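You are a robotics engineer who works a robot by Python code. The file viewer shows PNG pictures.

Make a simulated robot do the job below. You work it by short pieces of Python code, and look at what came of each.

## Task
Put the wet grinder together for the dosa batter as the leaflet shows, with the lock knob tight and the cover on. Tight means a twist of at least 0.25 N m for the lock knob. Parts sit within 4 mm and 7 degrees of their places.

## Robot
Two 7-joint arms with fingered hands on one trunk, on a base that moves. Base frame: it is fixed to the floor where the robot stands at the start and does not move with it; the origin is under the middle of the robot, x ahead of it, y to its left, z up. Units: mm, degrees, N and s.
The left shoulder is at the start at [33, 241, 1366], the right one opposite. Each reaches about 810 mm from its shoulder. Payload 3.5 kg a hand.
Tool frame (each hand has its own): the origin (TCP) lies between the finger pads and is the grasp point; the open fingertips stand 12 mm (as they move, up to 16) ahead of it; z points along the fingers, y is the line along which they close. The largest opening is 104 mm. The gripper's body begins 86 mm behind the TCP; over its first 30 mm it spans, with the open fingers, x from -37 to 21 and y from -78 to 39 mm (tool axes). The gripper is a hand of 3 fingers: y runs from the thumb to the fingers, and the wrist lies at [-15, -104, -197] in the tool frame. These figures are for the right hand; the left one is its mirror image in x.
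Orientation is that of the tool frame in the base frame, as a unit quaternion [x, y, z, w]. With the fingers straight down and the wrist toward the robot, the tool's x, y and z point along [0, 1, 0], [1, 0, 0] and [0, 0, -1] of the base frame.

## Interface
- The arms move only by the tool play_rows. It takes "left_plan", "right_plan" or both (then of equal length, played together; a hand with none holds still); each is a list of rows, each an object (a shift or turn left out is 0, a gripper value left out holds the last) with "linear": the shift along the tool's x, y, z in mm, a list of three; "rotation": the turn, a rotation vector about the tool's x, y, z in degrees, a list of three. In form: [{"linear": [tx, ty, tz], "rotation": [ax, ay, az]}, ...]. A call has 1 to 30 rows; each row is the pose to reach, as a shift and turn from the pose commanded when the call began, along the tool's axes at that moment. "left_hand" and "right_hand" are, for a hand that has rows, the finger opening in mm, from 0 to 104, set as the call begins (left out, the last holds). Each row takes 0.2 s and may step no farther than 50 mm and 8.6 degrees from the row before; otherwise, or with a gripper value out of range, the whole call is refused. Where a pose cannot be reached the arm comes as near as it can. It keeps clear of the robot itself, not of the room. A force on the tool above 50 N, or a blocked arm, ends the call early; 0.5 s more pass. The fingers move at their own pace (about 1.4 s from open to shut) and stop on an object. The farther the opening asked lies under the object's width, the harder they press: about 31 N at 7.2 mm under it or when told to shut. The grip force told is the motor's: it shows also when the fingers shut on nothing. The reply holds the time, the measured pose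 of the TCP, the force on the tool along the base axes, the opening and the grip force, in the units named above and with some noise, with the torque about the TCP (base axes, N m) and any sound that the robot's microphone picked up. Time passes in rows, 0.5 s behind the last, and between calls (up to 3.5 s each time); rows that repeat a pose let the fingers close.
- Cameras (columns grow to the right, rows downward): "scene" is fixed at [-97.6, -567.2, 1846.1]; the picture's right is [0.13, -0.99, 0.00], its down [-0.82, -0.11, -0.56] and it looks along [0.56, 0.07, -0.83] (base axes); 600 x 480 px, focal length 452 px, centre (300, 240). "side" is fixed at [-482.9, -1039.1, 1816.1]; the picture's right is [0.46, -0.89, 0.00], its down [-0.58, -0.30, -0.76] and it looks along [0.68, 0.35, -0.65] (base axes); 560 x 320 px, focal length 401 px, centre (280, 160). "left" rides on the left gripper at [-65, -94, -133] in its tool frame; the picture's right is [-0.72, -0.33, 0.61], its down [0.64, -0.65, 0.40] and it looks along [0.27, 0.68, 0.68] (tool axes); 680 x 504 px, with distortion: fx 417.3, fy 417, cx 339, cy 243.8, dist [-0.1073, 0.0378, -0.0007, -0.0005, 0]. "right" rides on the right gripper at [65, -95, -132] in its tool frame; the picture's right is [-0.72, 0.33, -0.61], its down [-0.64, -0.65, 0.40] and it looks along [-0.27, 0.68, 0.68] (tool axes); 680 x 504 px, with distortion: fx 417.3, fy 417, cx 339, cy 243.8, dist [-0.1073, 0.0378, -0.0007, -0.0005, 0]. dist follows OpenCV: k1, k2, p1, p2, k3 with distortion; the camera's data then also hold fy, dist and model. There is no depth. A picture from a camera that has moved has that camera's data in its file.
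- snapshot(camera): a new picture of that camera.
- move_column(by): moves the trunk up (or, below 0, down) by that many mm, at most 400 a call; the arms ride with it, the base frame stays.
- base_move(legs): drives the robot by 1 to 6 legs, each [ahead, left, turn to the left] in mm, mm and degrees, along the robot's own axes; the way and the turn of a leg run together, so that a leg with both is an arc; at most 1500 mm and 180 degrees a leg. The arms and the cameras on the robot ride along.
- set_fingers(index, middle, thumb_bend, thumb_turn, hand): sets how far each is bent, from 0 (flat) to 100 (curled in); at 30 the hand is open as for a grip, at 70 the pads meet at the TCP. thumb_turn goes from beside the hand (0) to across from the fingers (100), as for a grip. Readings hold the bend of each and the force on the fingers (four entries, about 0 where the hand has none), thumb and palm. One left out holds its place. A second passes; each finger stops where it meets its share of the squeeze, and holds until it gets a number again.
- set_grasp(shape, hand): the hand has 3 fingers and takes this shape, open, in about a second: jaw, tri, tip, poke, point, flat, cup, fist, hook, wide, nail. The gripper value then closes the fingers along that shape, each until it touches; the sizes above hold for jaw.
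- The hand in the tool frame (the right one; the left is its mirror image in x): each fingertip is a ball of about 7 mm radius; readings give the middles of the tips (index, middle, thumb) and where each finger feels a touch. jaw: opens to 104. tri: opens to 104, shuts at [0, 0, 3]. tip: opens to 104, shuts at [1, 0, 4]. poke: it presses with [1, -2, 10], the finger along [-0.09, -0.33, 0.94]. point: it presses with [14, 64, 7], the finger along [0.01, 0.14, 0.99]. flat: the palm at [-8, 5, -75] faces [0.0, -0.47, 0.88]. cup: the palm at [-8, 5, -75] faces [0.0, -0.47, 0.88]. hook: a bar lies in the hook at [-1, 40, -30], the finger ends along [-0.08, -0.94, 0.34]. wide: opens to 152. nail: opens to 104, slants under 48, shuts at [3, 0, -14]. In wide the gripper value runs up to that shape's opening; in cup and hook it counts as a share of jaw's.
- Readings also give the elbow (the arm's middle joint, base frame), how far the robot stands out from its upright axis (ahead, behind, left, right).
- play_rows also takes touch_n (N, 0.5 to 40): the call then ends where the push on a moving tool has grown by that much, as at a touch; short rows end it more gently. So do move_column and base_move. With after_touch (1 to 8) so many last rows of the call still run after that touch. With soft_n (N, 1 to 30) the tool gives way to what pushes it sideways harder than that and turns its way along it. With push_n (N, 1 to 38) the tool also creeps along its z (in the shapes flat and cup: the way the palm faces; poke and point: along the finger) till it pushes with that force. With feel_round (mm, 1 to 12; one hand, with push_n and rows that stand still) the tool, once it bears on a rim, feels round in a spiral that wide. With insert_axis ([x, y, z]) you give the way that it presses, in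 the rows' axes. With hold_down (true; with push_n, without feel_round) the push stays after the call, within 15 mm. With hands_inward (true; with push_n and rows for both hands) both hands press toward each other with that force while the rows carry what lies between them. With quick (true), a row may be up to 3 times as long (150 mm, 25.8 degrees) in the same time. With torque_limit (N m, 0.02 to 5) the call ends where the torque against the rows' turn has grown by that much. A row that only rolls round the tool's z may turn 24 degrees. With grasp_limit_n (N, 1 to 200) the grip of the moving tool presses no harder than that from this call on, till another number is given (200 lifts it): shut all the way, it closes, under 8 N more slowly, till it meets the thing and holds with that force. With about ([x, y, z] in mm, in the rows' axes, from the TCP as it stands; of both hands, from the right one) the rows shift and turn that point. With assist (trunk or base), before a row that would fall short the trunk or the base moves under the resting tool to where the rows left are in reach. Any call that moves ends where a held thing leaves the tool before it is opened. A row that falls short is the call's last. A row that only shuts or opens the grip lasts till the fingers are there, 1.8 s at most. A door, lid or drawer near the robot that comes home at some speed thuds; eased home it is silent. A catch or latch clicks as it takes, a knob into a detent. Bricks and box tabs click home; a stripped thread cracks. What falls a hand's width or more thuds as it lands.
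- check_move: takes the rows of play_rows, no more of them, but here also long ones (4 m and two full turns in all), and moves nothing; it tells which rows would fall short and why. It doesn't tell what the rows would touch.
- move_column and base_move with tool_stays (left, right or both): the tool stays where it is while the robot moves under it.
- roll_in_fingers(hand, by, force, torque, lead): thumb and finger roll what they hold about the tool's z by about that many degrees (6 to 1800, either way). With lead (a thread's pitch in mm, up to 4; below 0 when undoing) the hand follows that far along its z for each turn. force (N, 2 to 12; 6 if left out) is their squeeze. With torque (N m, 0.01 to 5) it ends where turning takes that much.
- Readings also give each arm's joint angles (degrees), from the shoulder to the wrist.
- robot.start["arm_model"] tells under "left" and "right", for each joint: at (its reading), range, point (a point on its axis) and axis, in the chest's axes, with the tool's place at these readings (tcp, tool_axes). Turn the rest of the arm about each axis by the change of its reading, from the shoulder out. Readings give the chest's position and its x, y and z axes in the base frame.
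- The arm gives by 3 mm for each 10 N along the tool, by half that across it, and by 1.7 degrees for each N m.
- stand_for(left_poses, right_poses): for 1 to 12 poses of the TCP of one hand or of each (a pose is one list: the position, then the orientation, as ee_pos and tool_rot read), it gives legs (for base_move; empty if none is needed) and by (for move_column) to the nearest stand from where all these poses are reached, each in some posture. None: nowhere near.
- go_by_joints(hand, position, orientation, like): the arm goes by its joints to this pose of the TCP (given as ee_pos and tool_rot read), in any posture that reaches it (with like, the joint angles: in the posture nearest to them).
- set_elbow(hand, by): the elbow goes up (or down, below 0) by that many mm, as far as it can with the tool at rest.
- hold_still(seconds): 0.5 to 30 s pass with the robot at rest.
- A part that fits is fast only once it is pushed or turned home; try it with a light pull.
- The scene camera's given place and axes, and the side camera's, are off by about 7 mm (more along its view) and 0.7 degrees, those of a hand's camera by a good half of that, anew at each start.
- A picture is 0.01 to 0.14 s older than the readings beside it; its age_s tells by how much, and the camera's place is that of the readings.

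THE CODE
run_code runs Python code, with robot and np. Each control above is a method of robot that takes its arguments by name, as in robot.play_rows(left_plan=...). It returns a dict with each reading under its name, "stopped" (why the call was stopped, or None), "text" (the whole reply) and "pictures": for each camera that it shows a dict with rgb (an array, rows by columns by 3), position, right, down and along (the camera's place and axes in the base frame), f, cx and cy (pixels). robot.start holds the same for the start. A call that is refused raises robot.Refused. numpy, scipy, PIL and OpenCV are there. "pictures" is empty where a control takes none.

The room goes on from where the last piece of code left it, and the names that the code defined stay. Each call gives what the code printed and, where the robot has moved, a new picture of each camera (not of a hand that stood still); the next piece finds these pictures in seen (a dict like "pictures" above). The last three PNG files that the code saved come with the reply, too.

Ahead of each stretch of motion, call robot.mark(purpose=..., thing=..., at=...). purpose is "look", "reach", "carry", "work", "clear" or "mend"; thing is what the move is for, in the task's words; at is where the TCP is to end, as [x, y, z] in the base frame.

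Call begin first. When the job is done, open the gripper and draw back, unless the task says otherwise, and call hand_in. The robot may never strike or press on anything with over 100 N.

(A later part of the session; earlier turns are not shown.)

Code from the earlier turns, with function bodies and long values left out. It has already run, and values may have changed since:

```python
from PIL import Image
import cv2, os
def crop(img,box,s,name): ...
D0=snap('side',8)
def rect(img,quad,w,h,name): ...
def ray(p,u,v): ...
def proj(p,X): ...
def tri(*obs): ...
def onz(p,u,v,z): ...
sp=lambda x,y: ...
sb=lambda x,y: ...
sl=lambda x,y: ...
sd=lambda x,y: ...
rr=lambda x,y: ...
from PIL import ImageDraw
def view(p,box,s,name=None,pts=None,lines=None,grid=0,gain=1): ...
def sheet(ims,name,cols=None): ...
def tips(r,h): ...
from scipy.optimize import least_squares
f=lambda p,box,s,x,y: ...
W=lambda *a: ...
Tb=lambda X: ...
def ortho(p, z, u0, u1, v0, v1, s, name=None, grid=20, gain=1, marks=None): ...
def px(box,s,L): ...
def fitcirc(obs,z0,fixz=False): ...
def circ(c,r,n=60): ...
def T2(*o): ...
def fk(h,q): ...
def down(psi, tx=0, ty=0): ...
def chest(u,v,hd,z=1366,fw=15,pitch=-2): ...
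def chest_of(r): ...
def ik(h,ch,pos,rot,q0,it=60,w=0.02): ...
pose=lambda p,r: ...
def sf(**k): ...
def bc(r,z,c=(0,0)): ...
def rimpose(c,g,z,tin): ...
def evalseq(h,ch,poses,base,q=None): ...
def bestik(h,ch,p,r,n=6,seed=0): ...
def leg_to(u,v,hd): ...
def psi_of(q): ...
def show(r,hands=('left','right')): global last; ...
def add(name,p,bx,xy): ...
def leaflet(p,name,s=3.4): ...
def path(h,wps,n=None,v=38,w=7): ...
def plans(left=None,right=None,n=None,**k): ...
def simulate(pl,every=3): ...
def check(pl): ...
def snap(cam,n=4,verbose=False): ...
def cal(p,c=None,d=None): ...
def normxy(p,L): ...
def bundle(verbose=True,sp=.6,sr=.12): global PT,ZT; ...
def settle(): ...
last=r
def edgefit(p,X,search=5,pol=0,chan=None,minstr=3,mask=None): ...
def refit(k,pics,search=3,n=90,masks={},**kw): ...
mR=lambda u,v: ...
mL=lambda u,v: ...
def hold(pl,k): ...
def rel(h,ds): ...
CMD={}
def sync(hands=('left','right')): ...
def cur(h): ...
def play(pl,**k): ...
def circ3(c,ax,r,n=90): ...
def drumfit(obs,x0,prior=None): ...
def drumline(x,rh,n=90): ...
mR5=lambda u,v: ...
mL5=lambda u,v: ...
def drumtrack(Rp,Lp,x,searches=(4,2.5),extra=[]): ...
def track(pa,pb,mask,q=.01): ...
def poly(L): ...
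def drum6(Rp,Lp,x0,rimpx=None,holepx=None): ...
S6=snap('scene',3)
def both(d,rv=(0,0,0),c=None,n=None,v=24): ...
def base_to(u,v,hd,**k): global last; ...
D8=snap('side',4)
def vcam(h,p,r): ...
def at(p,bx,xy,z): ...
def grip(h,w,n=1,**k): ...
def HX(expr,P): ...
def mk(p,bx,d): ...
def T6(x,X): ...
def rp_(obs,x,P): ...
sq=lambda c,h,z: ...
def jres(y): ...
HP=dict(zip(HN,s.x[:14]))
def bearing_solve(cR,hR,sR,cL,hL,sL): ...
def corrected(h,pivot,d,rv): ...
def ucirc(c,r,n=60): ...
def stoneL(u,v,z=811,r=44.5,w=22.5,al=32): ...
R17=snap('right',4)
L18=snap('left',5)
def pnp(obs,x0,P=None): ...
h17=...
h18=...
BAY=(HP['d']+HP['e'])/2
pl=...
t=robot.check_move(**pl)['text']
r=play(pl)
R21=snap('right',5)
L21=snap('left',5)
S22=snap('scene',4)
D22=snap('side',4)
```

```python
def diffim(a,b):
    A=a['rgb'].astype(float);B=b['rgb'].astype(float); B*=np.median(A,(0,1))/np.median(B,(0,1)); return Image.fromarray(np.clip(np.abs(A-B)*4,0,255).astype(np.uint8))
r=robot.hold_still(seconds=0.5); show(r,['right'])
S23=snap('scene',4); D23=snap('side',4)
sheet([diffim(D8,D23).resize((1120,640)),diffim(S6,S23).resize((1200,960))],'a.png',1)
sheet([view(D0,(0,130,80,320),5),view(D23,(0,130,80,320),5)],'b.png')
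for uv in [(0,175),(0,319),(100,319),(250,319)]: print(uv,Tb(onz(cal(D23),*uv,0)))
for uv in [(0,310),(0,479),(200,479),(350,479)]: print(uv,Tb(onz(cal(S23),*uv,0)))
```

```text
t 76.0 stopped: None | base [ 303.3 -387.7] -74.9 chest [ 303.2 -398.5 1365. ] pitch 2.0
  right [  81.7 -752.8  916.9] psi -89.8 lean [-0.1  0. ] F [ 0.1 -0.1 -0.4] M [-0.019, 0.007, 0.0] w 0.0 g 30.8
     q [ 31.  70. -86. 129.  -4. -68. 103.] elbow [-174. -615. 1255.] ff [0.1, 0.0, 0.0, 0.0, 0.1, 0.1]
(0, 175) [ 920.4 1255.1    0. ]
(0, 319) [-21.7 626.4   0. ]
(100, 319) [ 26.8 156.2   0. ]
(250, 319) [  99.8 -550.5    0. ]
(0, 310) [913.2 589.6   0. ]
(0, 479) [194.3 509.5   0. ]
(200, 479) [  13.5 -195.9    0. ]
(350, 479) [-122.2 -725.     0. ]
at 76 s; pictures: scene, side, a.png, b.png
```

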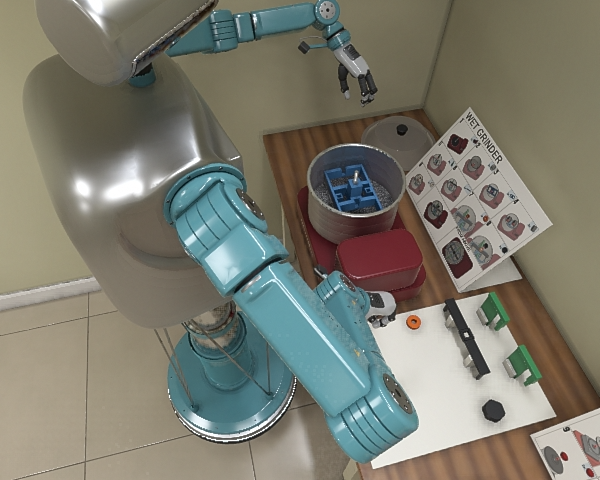

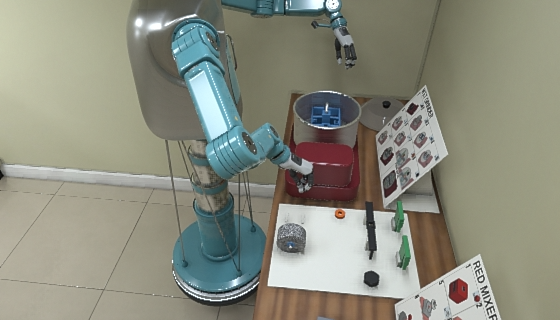

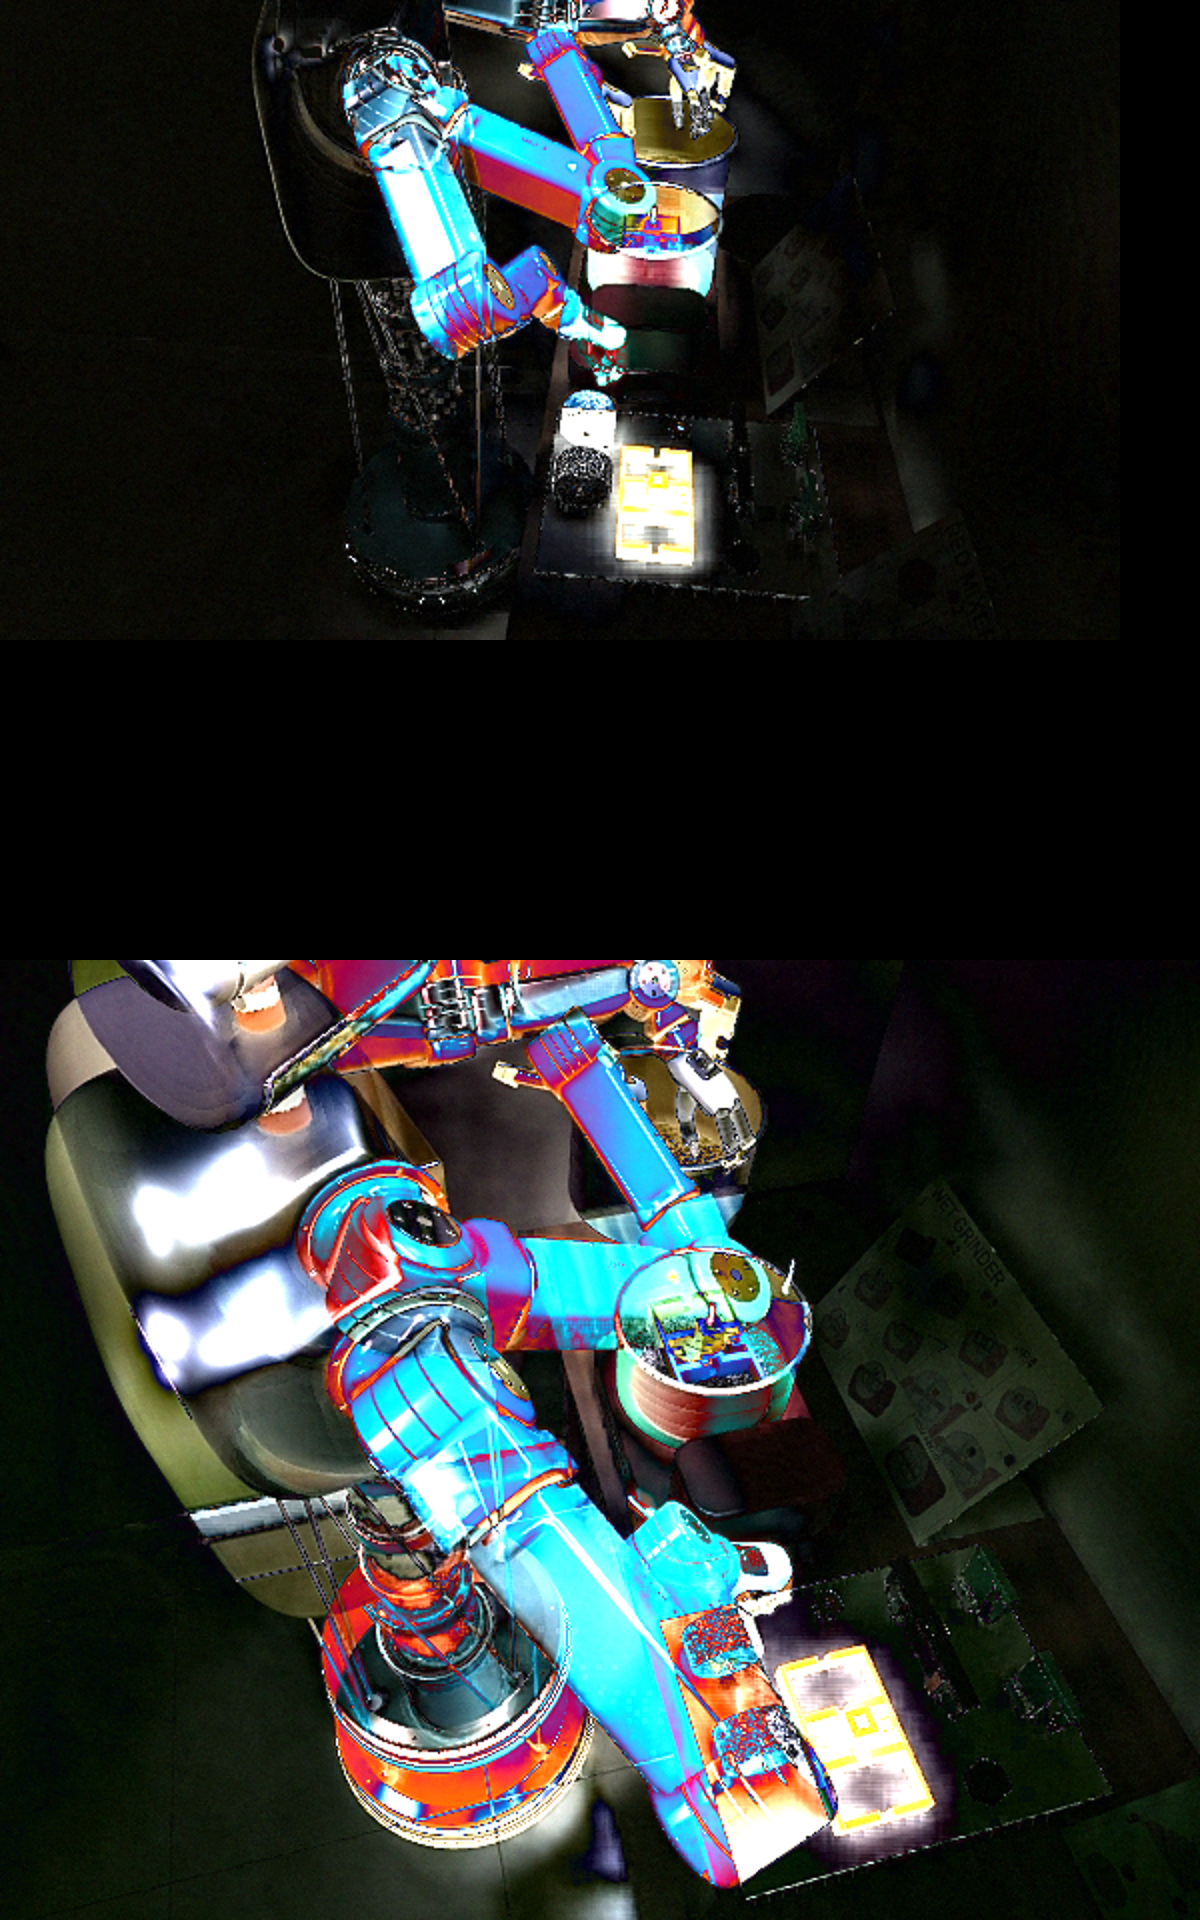

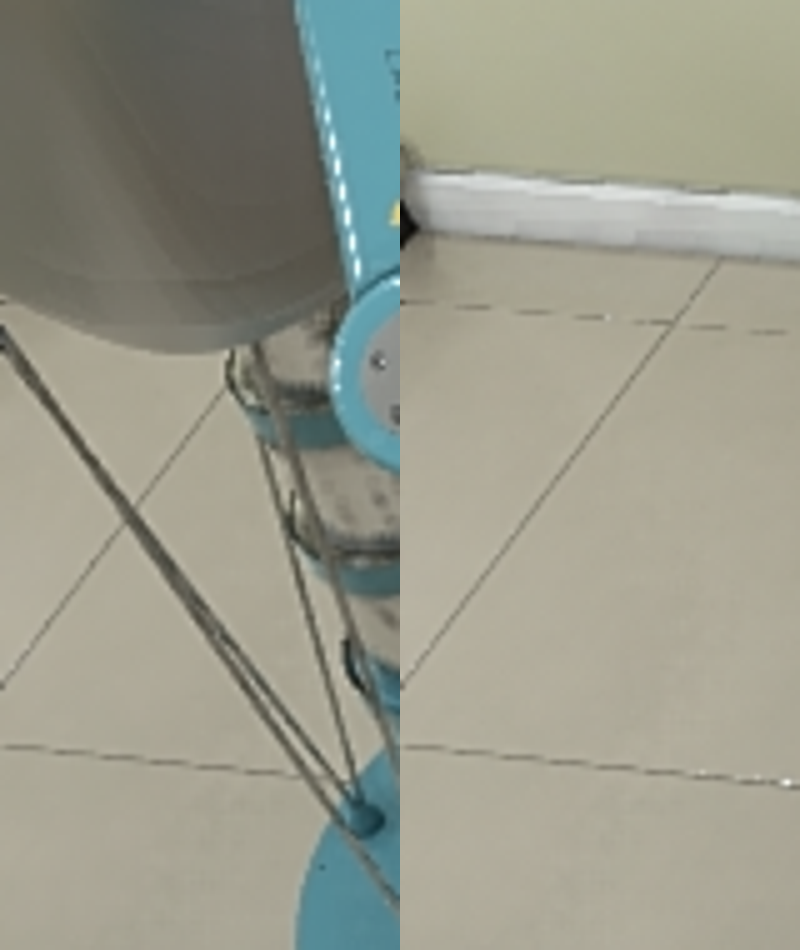

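```python
for z in (150,100,70,45,25):
    for tx in (0,-28,28):
        r_=robot.stand_for(right_poses=[pose((-200,-100,z),down(-90,tx))]); print(z,tx,r_.get('legs'),r_.get('by'))
```

```text
150 0 None None
150 -28 None None
150 28 None None
100 0 None None
100 -28 None None
100 28 None None
70 0 None None
70 -28 None None
70 28 None None
45 0 None None
45 -28 None None
45 28 None None
25 0 None None
25 -28 None None
25 28 None None
at 76 s; pictures: scene, side
```

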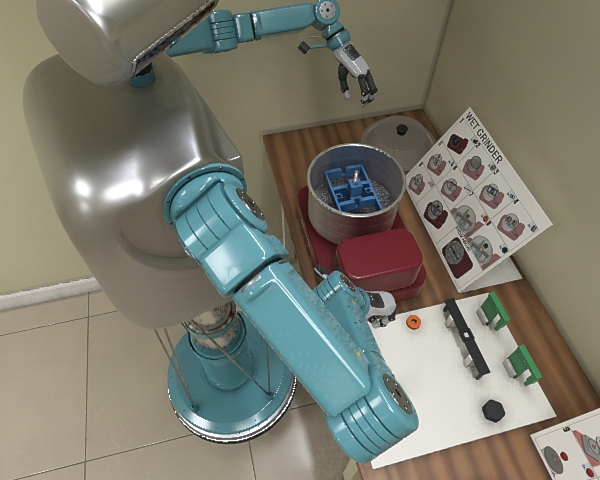

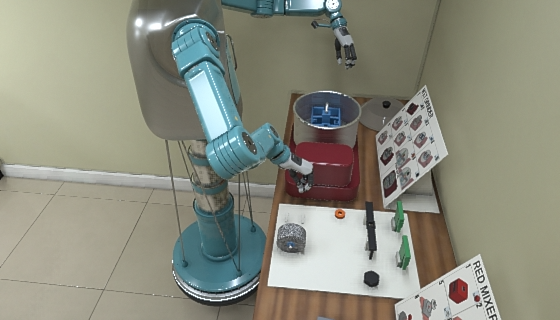

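```python
for z in (600,450,350,300,250,200):
    for tx in (0,-28,28):
        r_=robot.stand_for(right_poses=[pose((-50,-450,z),down(-90,tx))]); print(z,tx,r_.get('legs'),r_.get('by'))
print(down(-90,28).apply([-15,-104,-197]),down(-90,-28).apply([-15,-104,-197]))
```

```text
600 0 [] -200.0
600 -28 [] -400.0
600 28 [] -100.0
450 0 [] -400.0
450 -28 [[-150.0, 0.0, 0.0]] -400.0
450 28 [] -300.0
350 0 [[-150.0, 0.0, 0.0]] -400.0
350 -28 [[-300.0, -75.0, 0.0]] -400.0
350 28 [] -400.0
300 0 [[-225.0, -75.0, 0.0]] -400.0
300 -28 [[-300.0, -75.0, 0.0]] -400.0
300 28 [[-75.0, 0.0, 0.0]] -400.0
250 0 [[-225.0, -75.0, 0.0]] -400.0
250 -28 None None
250 28 [[-150.0, -75.0, 0.0]] -400.0
200 0 None None
200 -28 None None
200 28 [[-150.0, -75.0, 0.0]] -400.0
[-13.7  -6.1 222.8] [-81.8 165.8 125.1]
at 76 s; pictures: scene, side
```

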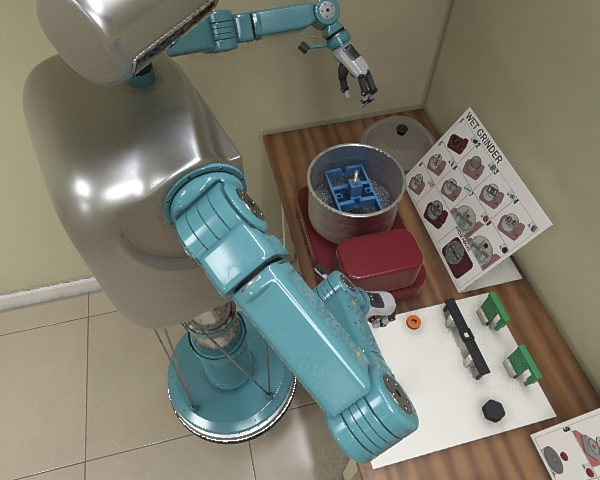

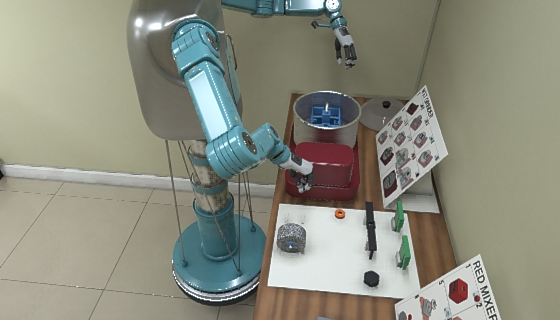

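```python
ch=chest_of(last)
for p,ps,tx,ty in [((-150,-560,1050),-180,0,0),((-200,-480,1050),-200,0,0),((-200,-480,1050),-200,-20,0),((-250,-450,1100),-215,-15,15),((-250,-450,1100),-215,0,-20)]:
    rot=down(ps,tx,ty); c=vcam('right',p,rot); q=last['right_joint angles']
    for k in np.linspace(.2,1,5):
        q,e,m,P=ik('right',ch,W(Tb(CMD['right'][0])*(1-k)+np.array(p)*k),down(-90*(1-k)+ps*k,tx*k,ty*k),q,it=20)
    fp=[]
    for uv in [(5,500),(5,250),(5,5),(200,5),(340,5),(500,5),(670,5),(670,170),(300,250),(280,500)]:
        o,d=ray(c,*uv); fp.append(Tb(o-d*o[2]/d[2])[:2].round(-1).tolist() if d[2]<-.05 else round(np.degrees(np.arctan2(Tb(d)[1],Tb(d)[0]))))
    print(p,ps,tx,ty,round(e),round(m),q.round(),P[3].round(),fp)
```

```text
(-150, -560, 1050) -180 0 0 105 0 [  46.  124. -110.  144.   23.  -82.  161.] [-208. -443. 1463.] [[-30.0, -570.0], [-450.0, -950.0], [-1050.0, -1550.0], [-1810.0, -1290.0], [-2960.0, -920.0], [-7710.0, 480.0], 160, [-15320.0, 10000.0], [-1090.0, -290.0], [-310.0, 30.0]]
(-200, -480, 1050) -200 0 0 47 0 [  57.  140. -124.  144.   27.  -73.  158.] [-177. -355. 1474.] [[-90.0, -530.0], [-610.0, -750.0], [-1390.0, -1100.0], [-2010.0, -600.0], [-2960.0, 140.0], [-6950.0, 3080.0], 140, [-10840.0, 14630.0], [-990.0, 90.0], [-150.0, 130.0]]
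(-200, -480, 1050) -200 -20 0 59 0 [  50.  111. -126.  144.   28. -104.  172.] [-223. -480. 1411.] [[-440.0, -400.0], [-1070.0, -640.0], [-2430.0, -1190.0], [-4900.0, -420.0], 165, 152, 139, 124, [-1860.0, 590.0], [-520.0, 350.0]]
(-250, -450, 1100) -215 -15 15 56 0 [  63.  147. -128.  144.   18.  -91.  171.] [-158. -317. 1466.] [[-570.0, -590.0], [-1350.0, -700.0], [-3500.0, -1030.0], [-5500.0, 470.0], [-12280.0, 5350.0], 137, 123, 111, [-1530.0, 500.0], [-440.0, 60.0]]
(-250, -450, 1100) -215 0 -20 0 9 [ 27. 138. -97. 132.  77. -60. 136.] [-162. -450. 1548.] [[80.0, -190.0], [-490.0, -290.0], [-1150.0, -430.0], [-1640.0, 150.0], [-2520.0, 1160.0], [-9150.0, 8520.0], 128, 111, [-750.0, 830.0], [280.0, 740.0]]
at 76 s; pictures: none, as the robot has not moved
```

```python
pl=plans(right=[((-60,-720,975),down(-115)),((-330,-570,980),down(-185,5))],v=42,w=8)
simulate(pl); t=robot.check_move(**pl)['text']; print(t)
c=vcam('right',(-330,-570,980),down(-185,5)); fp=[]
for uv in [(5,500),(5,250),(5,5),(200,5),(340,5),(500,5),(670,5),(670,170),(300,250),(280,500)]:
    o,d=ray(c,*uv); fp.append(Tb(o-d*o[2]/d[2])[:2].round(-1).tolist() if d[2]<-.05 else round(np.degrees(np.arctan2(Tb(d)[1],Tb(d)[0]))))
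print(fp)
if 'every row' in t:
    robot.mark(purpose='mend',thing='fallen roller stone',at=[float(a) for a in W(-330,-570,980)])
    r=play(pl)
    R24=snap('right',4); view(R24,(0,0,680,504),2.2,'a.png',grid=50)
```

```text
right 15 rows
   2 [   6. -738.  956.] 0 7 [ 24.  86. -80. 137.  -2. -67. 113.] elb [-206. -581. 1318.]
   5 [ -97. -707.  976.] 0 7 [ 20. 101. -83. 137.  -1. -63. 134.] elb [-216. -553. 1394.]
   8 [-191. -665.  979.] 0 13 [ 26. 110. -95. 131.   4. -55. 149.] elb [-216. -525. 1432.]
   11 [-278. -612.  980.] 0 22 [  40.  116. -109.  121.   19.  -45.  150.] elb [-216. -482. 1445.]
   14 [-330. -570.  980.] 0 27 [  50.  120. -117.  112.   36.  -41.  143.] elb [-215. -452. 1441.]
every row is in reach
right fingertips at the last pose, as now bent (base frame): [[-93.0, -657.0, 979.0], [-105.0, -640.0, 977.0], [-103.0, -650.0, 980.0]]
[[-130.0, -600.0], [-540.0, -920.0], [-1110.0, -1390.0], [-1680.0, -1080.0], [-2450.0, -680.0], [-4750.0, 420.0], 155, [-6560.0, 4670.0], [-1040.0, -280.0], [-340.0, -20.0]]
t 79.3 stopped: None | base [ 303.3 -387.7] -74.9 chest [ 303.  -398.9 1365.8] pitch 2.0
  right [-330.2 -570.5  979.7] psi 174.9 lean [ 4.8 -0.4] F [-0.6  0.2  0.4] M [-0.007, -0.019, 0.04] w 0.0 g 30.7
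     q [  30.  116. -107.  112.   31.  -35.  158.] elbow [-212. -502. 1455.] ff [0.1, 0.0, 0.0, 0.1, 0.0, 0.1]
  >> right joints allow a turn about the tool's z of: [140.0, -360.0]
at 79 s; pictures: scene, right, side, a.png
```

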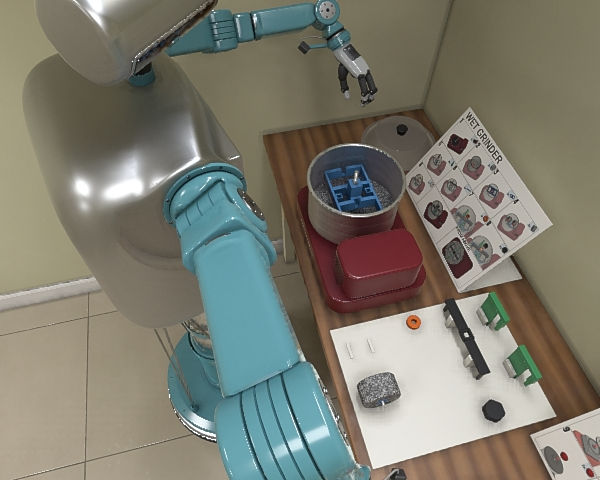

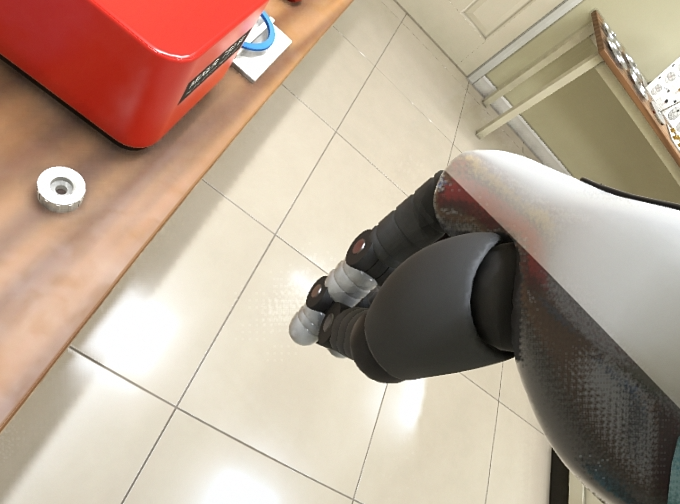

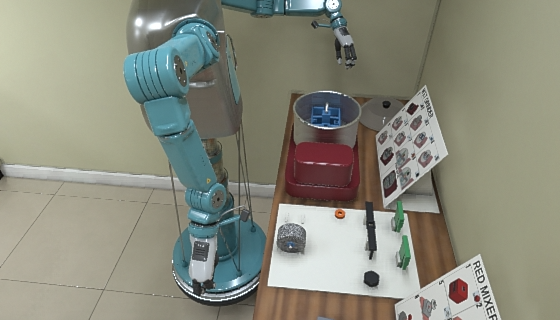

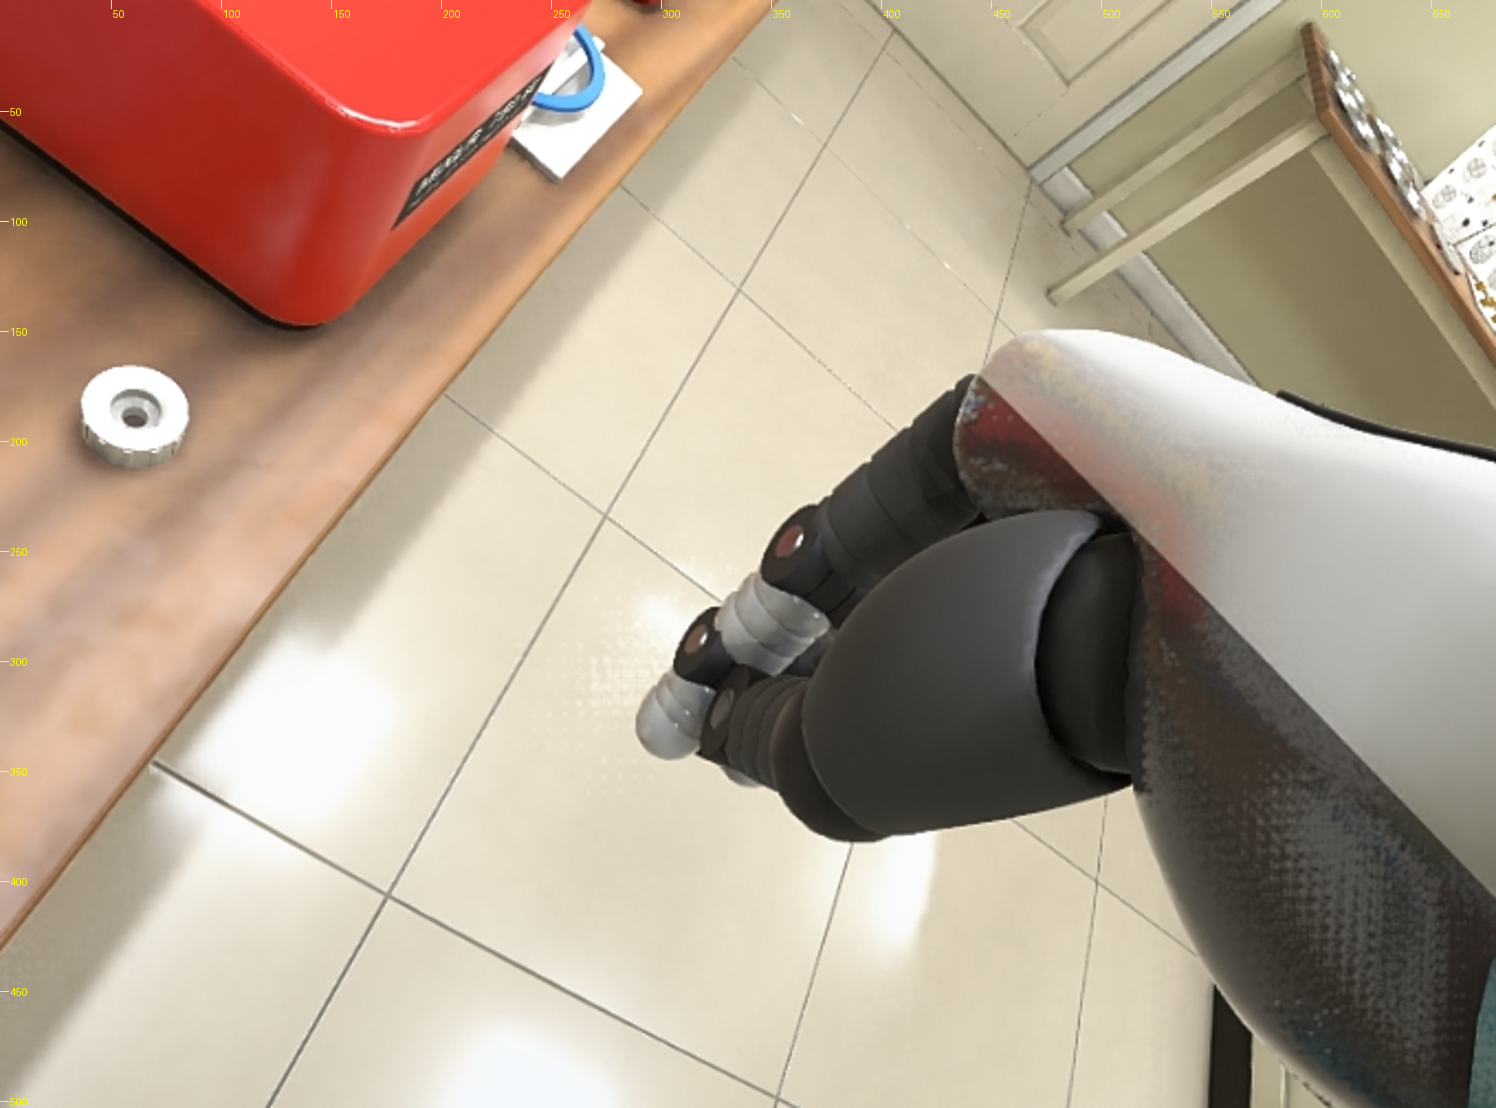

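```python
S24=snap('scene',3); D24=snap('side',3)
def floormap(p,z=0,u0=-2800,u1=1000,v0=-1400,v1=1800,s=.22):
    p=cal(p); us=u1-(np.arange(int((u1-u0)*s))+.5)/s; vs=v0+(np.arange(int((v1-v0)*s))+.5)/s
    U,V=np.meshgrid(us,vs); X=W(np.c_[U.ravel(),V.ravel(),np.full(U.size,z)]); d=X-p['position']; zz=d@p['along']
    ok=(zz>10)&(np.hypot(d@p['right'],d@p['down'])<1.3*zz); uv=proj(p,X).astype(np.float32); uv[~ok]=-10
    im=Image.fromarray(cv2.remap(p['rgb'],uv[:,0].reshape(U.shape),uv[:,1].reshape(U.shape),cv2.INTER_LINEAR)); dr=ImageDraw.Draw(im)
    st_=500 if u1-u0>2000 else 100
    for u in range(int(np.ceil(u0/st_))*st_,u1,st_):
        dr.text(((u1-u)*s,2),str(u),fill=(255,0,0))
        for v in range(int(np.ceil(v0/st_))*st_,v1,st_): x,y=(u1-u)*s,(v-v0)*s; dr.ellipse([x-1.5,y-1.5,x+1.5,y+1.5],fill=(255,0,0))
    for v in range(int(np.ceil(v0/st_))*st_,v1,st_): dr.text((2,(v-v0)*s),str(v),fill=(255,0,0))
    return im
sheet([floormap(p) for p in (R24,D24,S24,S23)],'a.png',2)
```

```text
at 79 s; pictures: a.png
```

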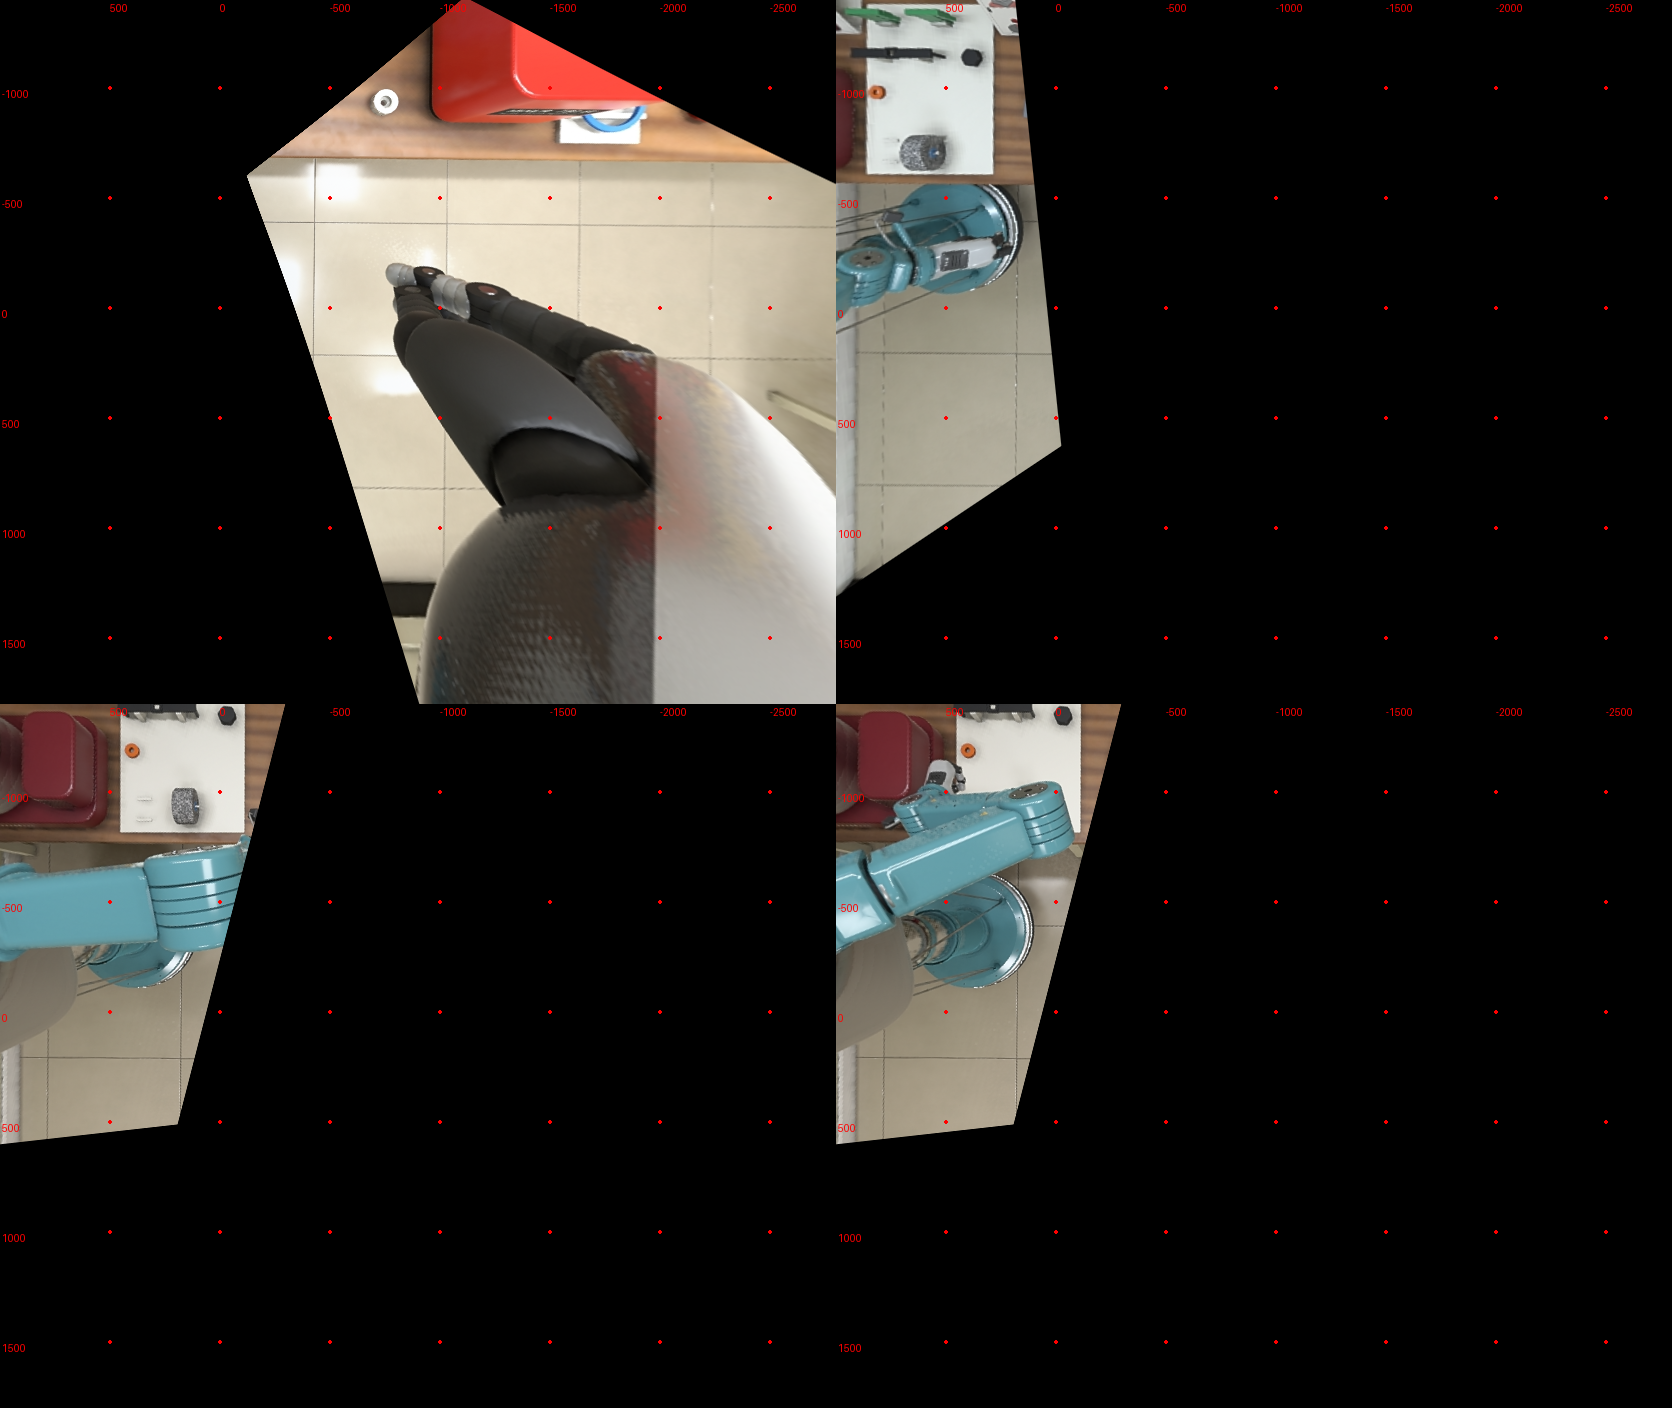

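```python
pl=plans(right=[((-330,-400,980),down(105,5))],v=42,w=8)
simulate(pl); t=robot.check_move(**pl)['text']; print(t)
if 'every row' in t:
    r=play(pl)
    R25=snap('right',4); view(R25,(0,0,680,504),2.2,'a.png',grid=50); floormap(R25).save('b.png')
```

```text
right 11 rows
   2 [-330. -532.  980.] 0 20 [  47.  120. -118.  112.   44.  -43.  152.] elb [-214. -454. 1447.]
   5 [-330. -476.  980.] 0 18 [  57.  125. -125.  110.   58.  -49.  154.] elb [-211. -417. 1440.]
   8 [-330. -419.  980.] 0 15 [  62.  129. -130.  104.   72.  -52.  157.] elb [-205. -392. 1435.]
   10 [-330. -400.  980.] 0 15 [  62.  129. -132.  102.   78.  -52.  157.] elb [-204. -389. 1435.]
every row is in reach
right fingertips at the last pose, as now bent (base frame): [[-163.0, -499.0, 979.0], [-152.0, -482.0, 978.0], [-160.0, -487.0, 981.0]]
t 81.9 stopped: None | base [ 303.3 -387.7] -74.9 chest [ 302.2 -399.  1365.5] pitch 2.0
  right [-330.6 -399.6  981.8] psi 105.1 lean [ 1.1 -4.9] F [-0.3  0.  -0.6] M [0.035, 0.008, 0.0] w 0.0 g 31.3
     q [  34.  117. -125.  102.   91.  -31.  161.] elbow [-214. -480. 1457.] ff [0.0, 0.0, 0.0, 0.0, 0.1, 0.0]
  >> right joints allow a turn about the tool's z of: [80.0, -80.0]
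at 82 s; pictures: scene, right, side, a.png, b.png
```

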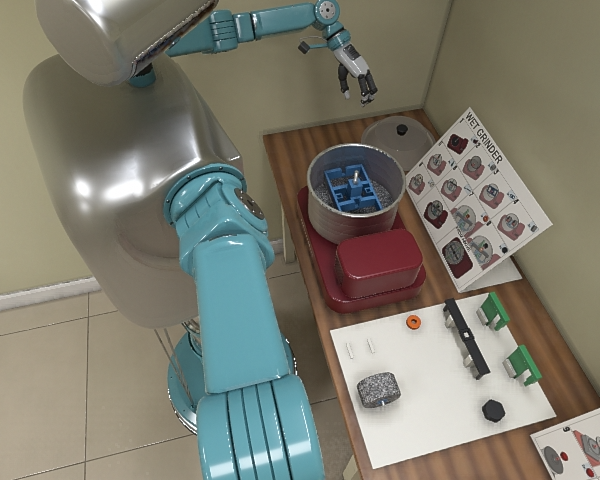

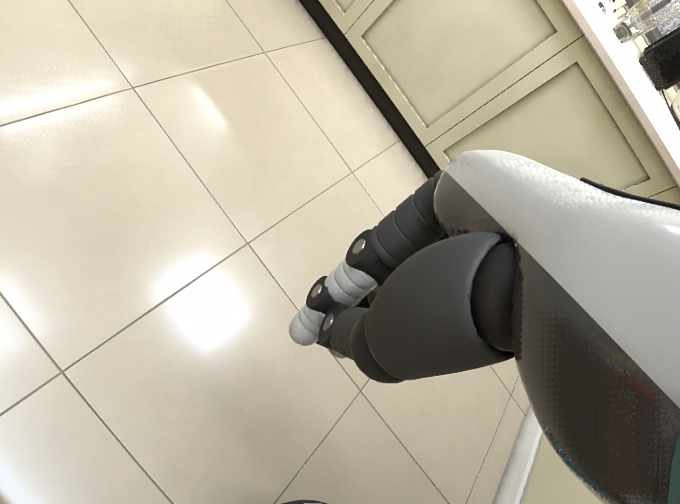

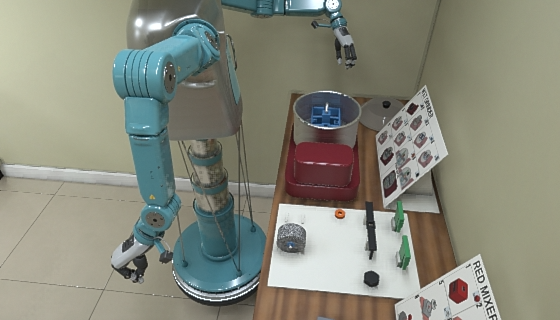

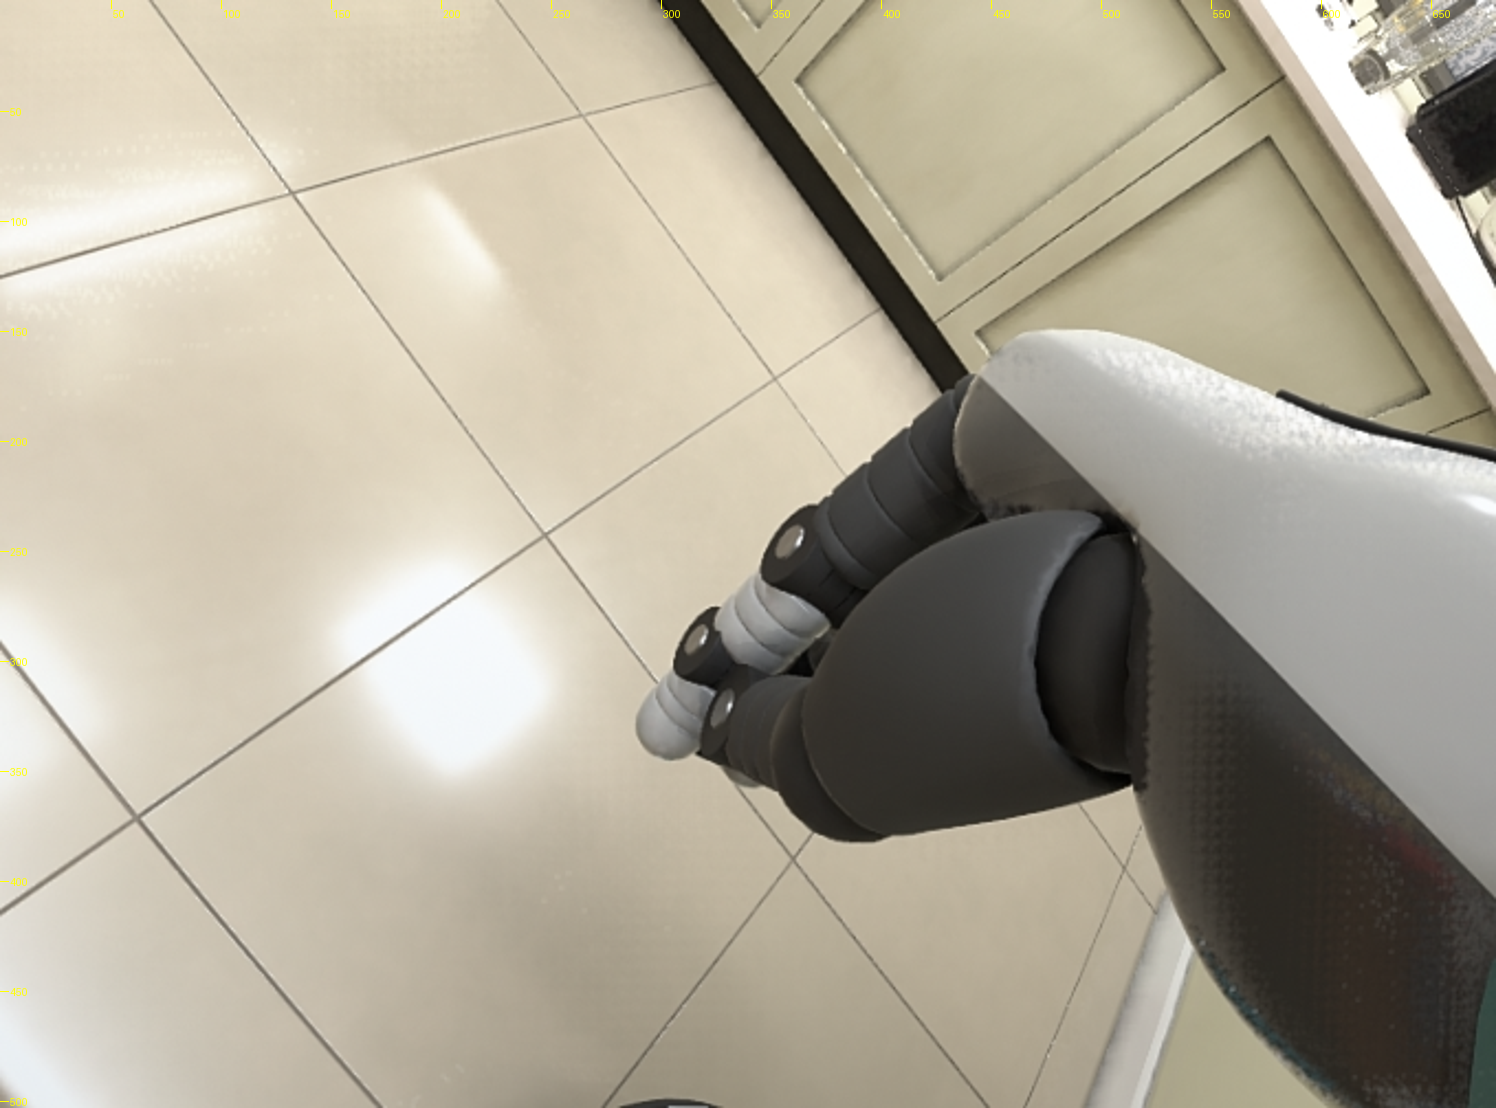

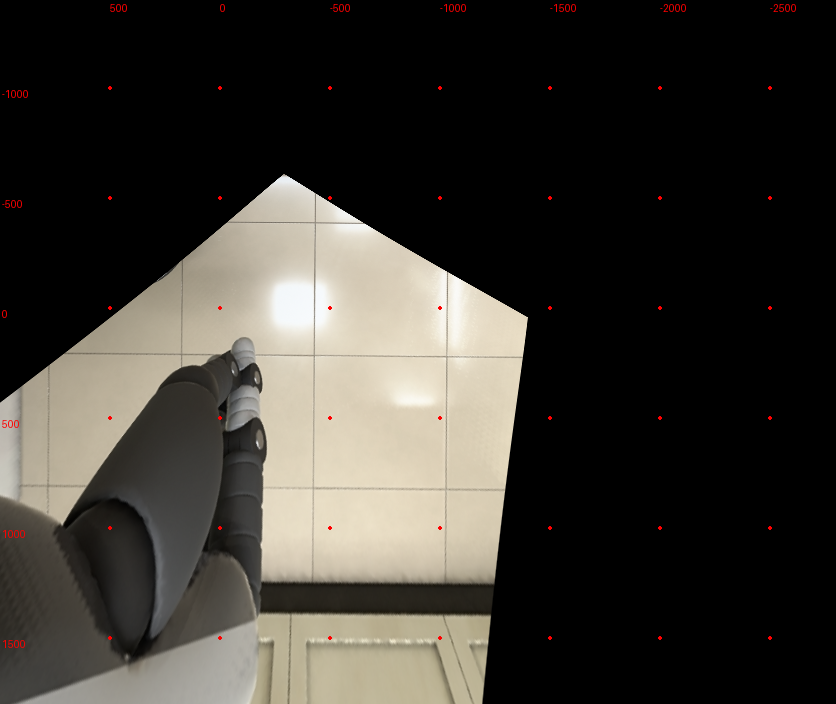

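```python
pl=plans(right=[((-330,-350,980),down(60,5))],v=42,w=8)
t=robot.check_move(**pl)['text']; print(t)
if 'every row' in t:
    r=play(pl)
    R26=snap('right',4); view(R26,(0,0,680,504),2.2,'a.png',grid=50); floormap(R26).save('b.png')
```

```text
every row is in reach
right fingertips at the last pose, as now bent (base frame): [[-184.0, -448.0, 979.0], [-164.0, -444.0, 978.0], [-174.0, -442.0, 981.0]]
t 83.8 stopped: None | base [ 303.3 -387.7] -74.9 chest [ 302.2 -399.  1365.5] pitch 2.0
  right [-328.5 -350.4  981.2] psi 60.0 lean [-2.5 -4. ] F [-1.1  0.1  0.5] M [-0.024, 0.02, -0.03] w 0.0 g 31.3
     q [  55.  119. -142.   83.  133.  -49.  152.] elbow [-219. -433. 1428.] ff [0.0, 0.0, 0.0, 0.1, 0.0, 0.0]
  >> right joints allow a turn about the tool's z of: [40.0, -40.0]
at 84 s; pictures: scene, right, side, a.png, b.png
```

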